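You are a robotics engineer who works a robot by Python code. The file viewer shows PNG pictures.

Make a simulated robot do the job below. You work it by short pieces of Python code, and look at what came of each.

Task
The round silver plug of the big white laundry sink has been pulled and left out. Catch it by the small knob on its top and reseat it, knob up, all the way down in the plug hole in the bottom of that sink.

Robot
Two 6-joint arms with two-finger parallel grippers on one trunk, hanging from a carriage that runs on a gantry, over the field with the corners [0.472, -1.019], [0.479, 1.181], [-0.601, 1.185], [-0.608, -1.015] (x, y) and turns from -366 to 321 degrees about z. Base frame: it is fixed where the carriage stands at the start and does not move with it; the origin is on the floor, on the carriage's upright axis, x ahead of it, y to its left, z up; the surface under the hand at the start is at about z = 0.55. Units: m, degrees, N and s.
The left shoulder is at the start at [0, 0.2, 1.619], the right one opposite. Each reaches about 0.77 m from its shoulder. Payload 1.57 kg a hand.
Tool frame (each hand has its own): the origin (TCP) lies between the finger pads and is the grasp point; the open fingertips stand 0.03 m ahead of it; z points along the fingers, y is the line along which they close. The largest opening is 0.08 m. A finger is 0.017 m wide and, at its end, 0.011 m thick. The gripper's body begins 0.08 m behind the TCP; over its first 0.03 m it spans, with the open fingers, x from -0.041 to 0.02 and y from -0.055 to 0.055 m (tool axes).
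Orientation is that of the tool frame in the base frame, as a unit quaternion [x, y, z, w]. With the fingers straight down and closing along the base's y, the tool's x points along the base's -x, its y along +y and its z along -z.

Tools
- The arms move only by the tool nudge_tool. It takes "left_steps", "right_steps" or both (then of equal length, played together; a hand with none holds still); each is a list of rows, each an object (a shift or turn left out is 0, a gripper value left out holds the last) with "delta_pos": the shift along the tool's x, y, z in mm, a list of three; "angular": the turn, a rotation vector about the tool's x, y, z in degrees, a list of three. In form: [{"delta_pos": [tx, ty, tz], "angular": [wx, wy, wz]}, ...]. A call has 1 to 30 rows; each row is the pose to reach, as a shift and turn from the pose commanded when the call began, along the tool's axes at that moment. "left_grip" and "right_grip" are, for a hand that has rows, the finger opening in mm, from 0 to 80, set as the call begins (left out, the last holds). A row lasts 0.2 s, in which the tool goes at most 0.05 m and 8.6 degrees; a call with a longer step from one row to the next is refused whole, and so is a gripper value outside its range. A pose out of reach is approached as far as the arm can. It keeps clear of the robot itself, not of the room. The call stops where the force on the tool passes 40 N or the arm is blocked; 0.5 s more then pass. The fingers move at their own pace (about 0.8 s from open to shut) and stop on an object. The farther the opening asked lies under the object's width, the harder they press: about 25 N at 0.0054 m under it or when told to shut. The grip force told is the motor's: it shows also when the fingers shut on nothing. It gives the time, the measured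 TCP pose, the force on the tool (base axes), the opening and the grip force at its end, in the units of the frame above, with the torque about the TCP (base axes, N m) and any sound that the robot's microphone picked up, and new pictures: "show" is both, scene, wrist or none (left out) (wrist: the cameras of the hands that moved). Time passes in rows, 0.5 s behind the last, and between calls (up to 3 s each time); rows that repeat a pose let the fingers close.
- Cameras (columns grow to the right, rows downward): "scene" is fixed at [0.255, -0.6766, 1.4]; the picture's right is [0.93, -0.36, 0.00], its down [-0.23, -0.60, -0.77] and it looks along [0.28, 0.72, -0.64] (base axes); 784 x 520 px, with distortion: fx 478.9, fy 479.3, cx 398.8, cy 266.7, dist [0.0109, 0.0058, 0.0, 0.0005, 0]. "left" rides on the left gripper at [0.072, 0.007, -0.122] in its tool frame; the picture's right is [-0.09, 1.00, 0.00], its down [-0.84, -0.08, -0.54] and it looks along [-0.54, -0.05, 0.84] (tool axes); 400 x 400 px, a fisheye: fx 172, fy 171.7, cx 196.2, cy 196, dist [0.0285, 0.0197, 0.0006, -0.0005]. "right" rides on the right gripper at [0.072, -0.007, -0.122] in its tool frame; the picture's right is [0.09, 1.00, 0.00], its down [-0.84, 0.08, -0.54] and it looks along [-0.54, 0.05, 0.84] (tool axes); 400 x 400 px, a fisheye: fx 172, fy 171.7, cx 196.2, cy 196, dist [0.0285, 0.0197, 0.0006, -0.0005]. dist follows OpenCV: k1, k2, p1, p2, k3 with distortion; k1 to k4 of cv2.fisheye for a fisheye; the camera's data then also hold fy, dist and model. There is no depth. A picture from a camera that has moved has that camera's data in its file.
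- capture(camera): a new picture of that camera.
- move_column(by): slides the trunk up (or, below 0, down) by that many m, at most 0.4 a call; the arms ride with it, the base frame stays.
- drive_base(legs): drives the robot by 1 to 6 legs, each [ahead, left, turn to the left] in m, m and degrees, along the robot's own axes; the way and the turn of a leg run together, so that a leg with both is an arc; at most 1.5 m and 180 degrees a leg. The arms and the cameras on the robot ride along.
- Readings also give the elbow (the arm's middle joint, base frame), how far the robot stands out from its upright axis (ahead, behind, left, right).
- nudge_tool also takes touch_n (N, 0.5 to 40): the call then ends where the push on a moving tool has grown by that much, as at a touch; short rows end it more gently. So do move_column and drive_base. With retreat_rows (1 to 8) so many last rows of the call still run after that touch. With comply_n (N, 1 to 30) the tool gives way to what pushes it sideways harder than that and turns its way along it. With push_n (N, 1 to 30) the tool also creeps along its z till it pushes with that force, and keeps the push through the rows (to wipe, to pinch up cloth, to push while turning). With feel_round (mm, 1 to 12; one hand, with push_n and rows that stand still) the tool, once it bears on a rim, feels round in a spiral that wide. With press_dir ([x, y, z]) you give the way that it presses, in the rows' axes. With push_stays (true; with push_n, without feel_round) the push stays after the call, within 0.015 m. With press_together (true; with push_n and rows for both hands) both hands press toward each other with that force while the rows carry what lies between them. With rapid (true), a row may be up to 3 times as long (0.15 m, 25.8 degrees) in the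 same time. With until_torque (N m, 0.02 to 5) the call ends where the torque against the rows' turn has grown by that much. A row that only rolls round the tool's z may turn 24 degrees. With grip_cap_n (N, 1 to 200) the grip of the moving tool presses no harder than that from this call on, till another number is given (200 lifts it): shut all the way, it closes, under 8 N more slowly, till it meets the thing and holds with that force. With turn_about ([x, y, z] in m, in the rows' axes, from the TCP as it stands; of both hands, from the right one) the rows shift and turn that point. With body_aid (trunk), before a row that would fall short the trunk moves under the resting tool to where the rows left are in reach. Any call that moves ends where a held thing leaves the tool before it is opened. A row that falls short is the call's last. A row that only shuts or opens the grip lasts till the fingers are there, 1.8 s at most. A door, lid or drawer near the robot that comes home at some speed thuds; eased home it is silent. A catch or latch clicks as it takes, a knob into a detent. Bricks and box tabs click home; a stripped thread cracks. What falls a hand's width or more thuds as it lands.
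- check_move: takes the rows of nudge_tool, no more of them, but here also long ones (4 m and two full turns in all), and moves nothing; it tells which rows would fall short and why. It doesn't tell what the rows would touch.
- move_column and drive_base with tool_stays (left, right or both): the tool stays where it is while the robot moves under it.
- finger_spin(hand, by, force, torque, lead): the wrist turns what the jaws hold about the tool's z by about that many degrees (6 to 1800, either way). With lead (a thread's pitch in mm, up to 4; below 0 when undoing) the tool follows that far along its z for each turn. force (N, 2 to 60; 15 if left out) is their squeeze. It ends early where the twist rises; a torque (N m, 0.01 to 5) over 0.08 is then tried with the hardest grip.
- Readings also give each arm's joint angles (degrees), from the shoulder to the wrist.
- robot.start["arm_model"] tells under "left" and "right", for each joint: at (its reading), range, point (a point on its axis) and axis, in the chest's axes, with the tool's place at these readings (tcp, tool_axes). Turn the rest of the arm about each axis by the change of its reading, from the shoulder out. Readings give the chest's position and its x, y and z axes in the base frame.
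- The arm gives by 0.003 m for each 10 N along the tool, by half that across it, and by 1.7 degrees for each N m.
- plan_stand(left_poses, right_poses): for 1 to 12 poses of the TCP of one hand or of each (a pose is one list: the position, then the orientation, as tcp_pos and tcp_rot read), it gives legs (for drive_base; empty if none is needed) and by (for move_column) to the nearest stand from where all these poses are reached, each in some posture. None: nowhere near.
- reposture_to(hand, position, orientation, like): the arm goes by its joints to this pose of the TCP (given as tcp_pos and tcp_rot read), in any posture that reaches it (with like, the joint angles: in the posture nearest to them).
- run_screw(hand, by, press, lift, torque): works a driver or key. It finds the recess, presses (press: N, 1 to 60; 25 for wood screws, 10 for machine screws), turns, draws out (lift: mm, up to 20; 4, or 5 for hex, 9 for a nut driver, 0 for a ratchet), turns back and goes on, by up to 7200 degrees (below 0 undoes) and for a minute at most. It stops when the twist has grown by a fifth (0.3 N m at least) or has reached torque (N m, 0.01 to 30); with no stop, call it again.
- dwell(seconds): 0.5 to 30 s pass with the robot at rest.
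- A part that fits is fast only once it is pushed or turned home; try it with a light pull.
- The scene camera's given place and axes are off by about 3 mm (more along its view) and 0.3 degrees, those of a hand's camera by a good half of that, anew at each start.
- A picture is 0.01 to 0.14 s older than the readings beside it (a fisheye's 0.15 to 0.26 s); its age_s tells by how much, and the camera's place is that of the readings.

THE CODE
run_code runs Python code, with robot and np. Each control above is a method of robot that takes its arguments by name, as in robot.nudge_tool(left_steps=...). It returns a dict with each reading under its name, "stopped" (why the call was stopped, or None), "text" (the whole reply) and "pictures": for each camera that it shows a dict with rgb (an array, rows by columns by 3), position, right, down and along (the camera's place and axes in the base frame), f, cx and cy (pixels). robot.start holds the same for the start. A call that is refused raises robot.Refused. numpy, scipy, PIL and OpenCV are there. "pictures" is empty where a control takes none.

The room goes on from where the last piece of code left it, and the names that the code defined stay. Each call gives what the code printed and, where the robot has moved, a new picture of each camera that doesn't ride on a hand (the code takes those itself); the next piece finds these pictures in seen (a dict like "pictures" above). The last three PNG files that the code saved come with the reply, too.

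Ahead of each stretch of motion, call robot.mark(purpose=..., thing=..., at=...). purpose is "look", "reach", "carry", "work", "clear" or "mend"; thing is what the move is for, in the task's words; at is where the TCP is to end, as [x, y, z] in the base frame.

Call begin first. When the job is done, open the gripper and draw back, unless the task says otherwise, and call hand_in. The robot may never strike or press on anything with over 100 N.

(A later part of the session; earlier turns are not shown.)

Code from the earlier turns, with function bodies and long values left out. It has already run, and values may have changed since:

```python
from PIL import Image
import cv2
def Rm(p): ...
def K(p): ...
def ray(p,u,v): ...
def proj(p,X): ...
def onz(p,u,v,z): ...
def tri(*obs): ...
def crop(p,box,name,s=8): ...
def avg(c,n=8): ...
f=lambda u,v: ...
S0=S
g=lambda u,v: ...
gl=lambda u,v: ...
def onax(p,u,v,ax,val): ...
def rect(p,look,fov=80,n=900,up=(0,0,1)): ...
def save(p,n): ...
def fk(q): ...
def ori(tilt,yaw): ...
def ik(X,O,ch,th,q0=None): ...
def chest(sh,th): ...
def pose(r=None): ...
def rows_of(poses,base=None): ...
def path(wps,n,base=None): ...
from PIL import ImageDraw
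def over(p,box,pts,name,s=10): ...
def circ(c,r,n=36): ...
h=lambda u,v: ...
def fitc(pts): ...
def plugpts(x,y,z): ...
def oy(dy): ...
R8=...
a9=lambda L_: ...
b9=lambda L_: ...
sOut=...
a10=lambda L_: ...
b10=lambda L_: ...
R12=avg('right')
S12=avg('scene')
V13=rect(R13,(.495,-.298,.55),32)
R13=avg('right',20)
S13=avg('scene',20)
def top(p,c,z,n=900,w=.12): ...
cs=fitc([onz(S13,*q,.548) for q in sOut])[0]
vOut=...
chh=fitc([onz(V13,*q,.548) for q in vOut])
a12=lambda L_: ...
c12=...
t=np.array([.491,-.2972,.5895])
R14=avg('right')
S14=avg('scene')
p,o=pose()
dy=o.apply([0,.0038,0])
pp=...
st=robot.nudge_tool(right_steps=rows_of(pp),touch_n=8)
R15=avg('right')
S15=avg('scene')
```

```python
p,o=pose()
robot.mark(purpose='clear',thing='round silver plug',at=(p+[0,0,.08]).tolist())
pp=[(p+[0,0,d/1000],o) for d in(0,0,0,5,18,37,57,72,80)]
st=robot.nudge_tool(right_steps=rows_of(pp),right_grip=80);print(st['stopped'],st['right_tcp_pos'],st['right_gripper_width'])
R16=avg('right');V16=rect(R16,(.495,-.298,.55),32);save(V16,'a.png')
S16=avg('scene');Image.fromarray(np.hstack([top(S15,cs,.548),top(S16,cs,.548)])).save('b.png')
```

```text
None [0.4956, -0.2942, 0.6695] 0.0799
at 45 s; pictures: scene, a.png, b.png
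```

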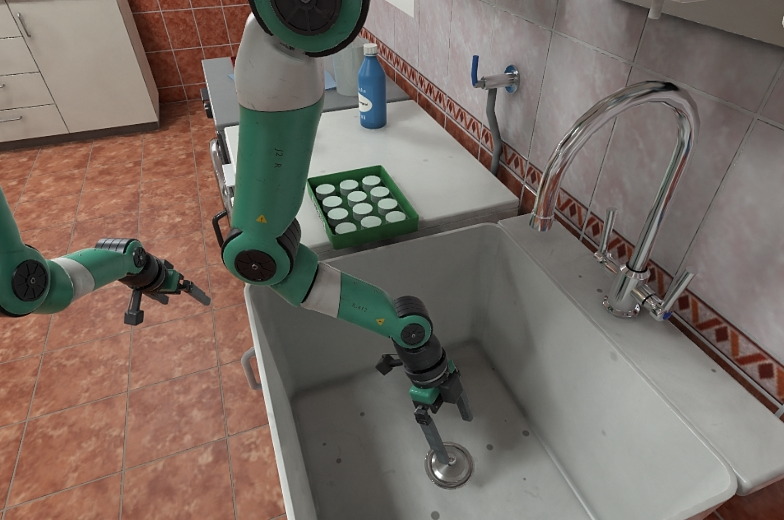

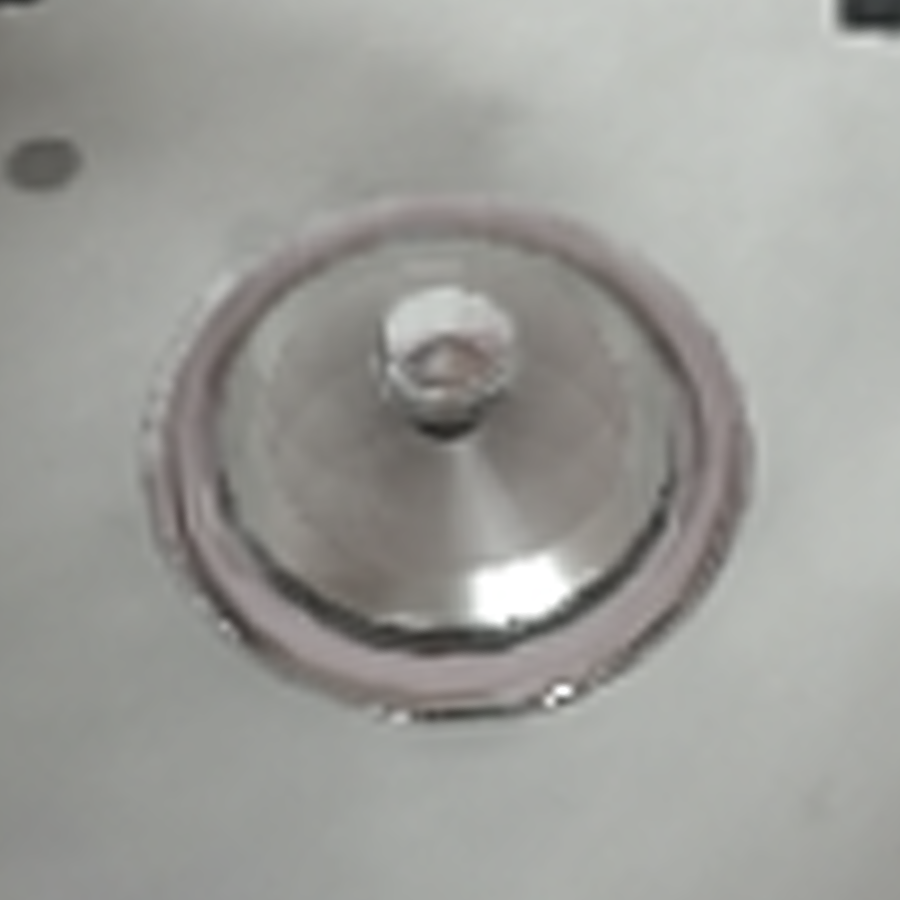

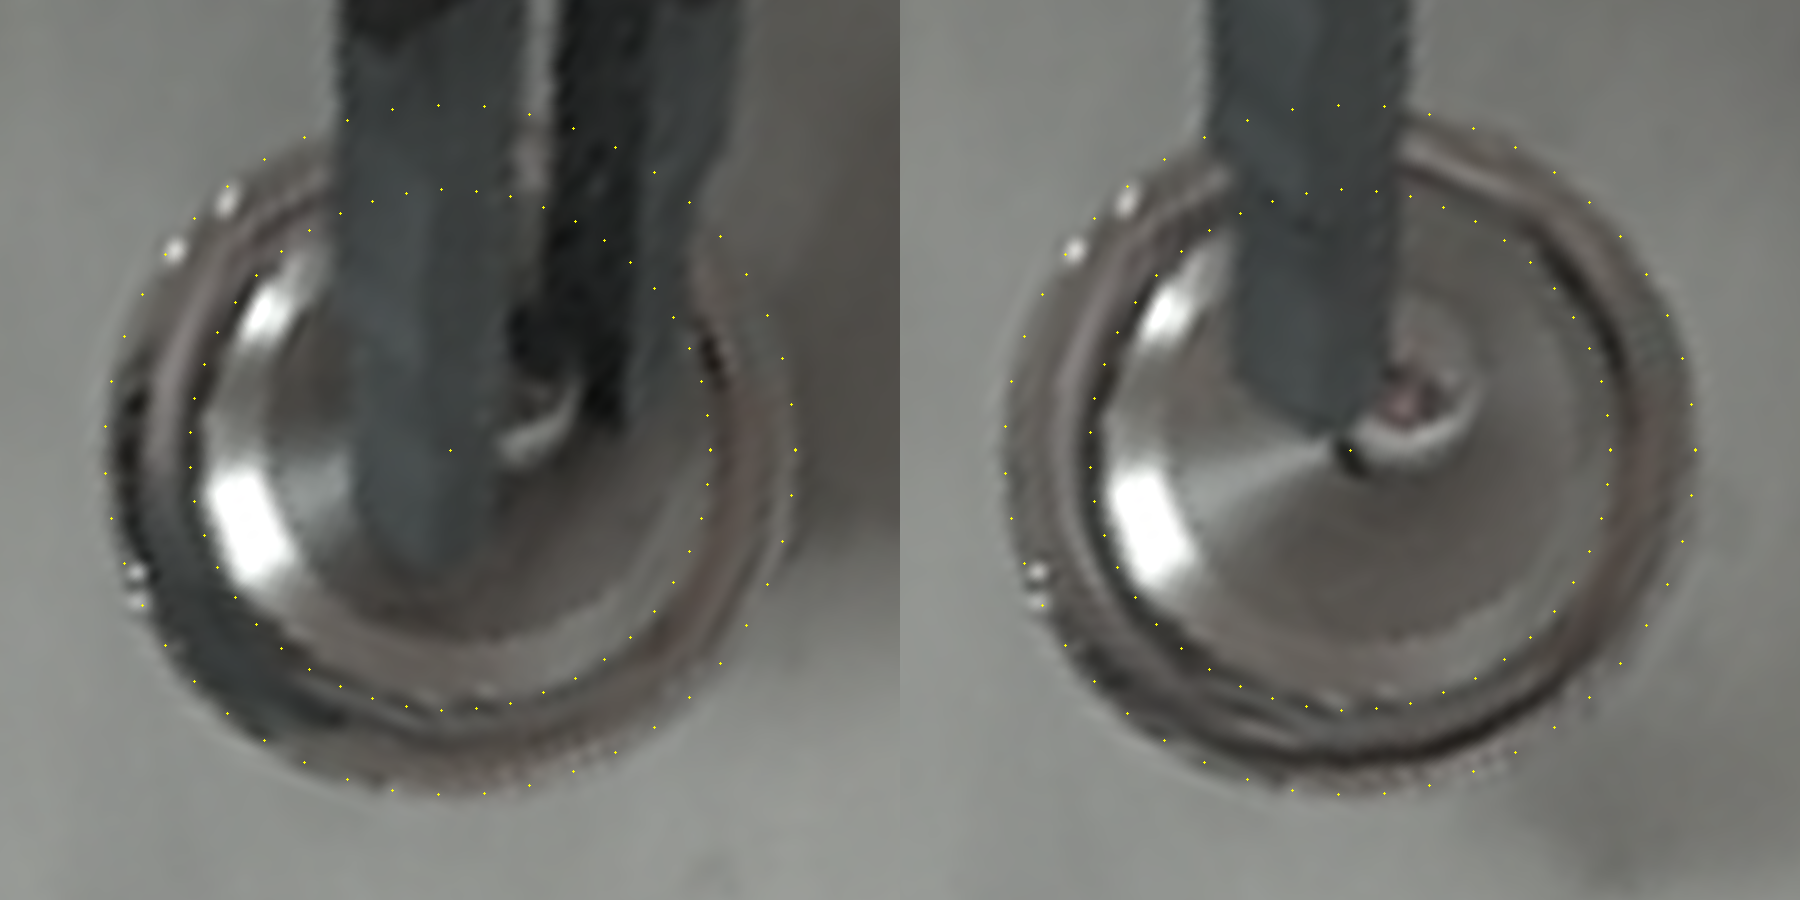

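```python
p,o=pose()
robot.mark(purpose='clear',thing='round silver plug',at=(p+[0,0,.23]).tolist())
st=robot.move_column(by=0.23);print(st['stopped'],st['right_tcp_pos'],st['right_force'],st['left_force'])
S17=avg('scene');crop(S17,(410,425,490,505),'a.png',10)
```

```text
None [0.4955, -0.2955, 0.8993] [-0.3, -0.4, -0.4] [-0.3, 0.5, -0.2]
at 48 s; pictures: scene, a.png
```

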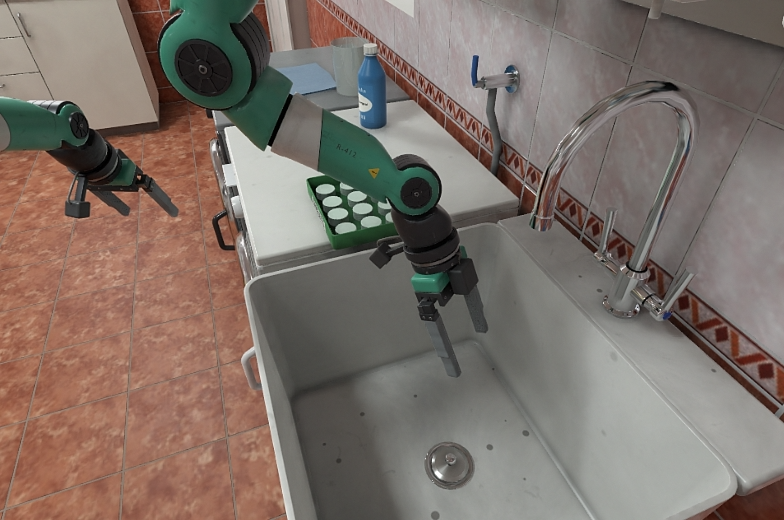

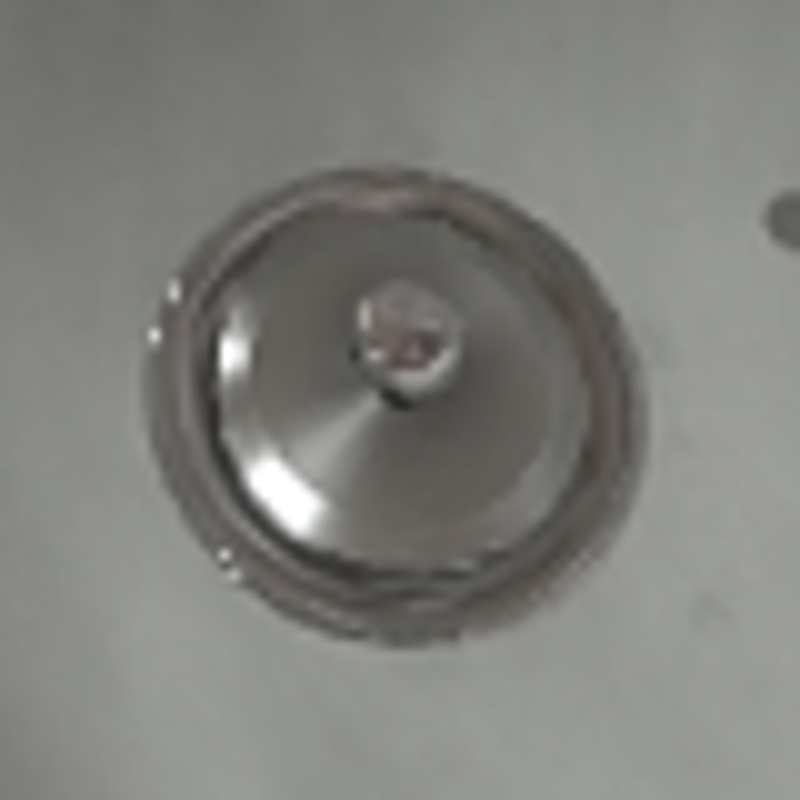

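Request:
hand_in()

```text
Handed in.
```

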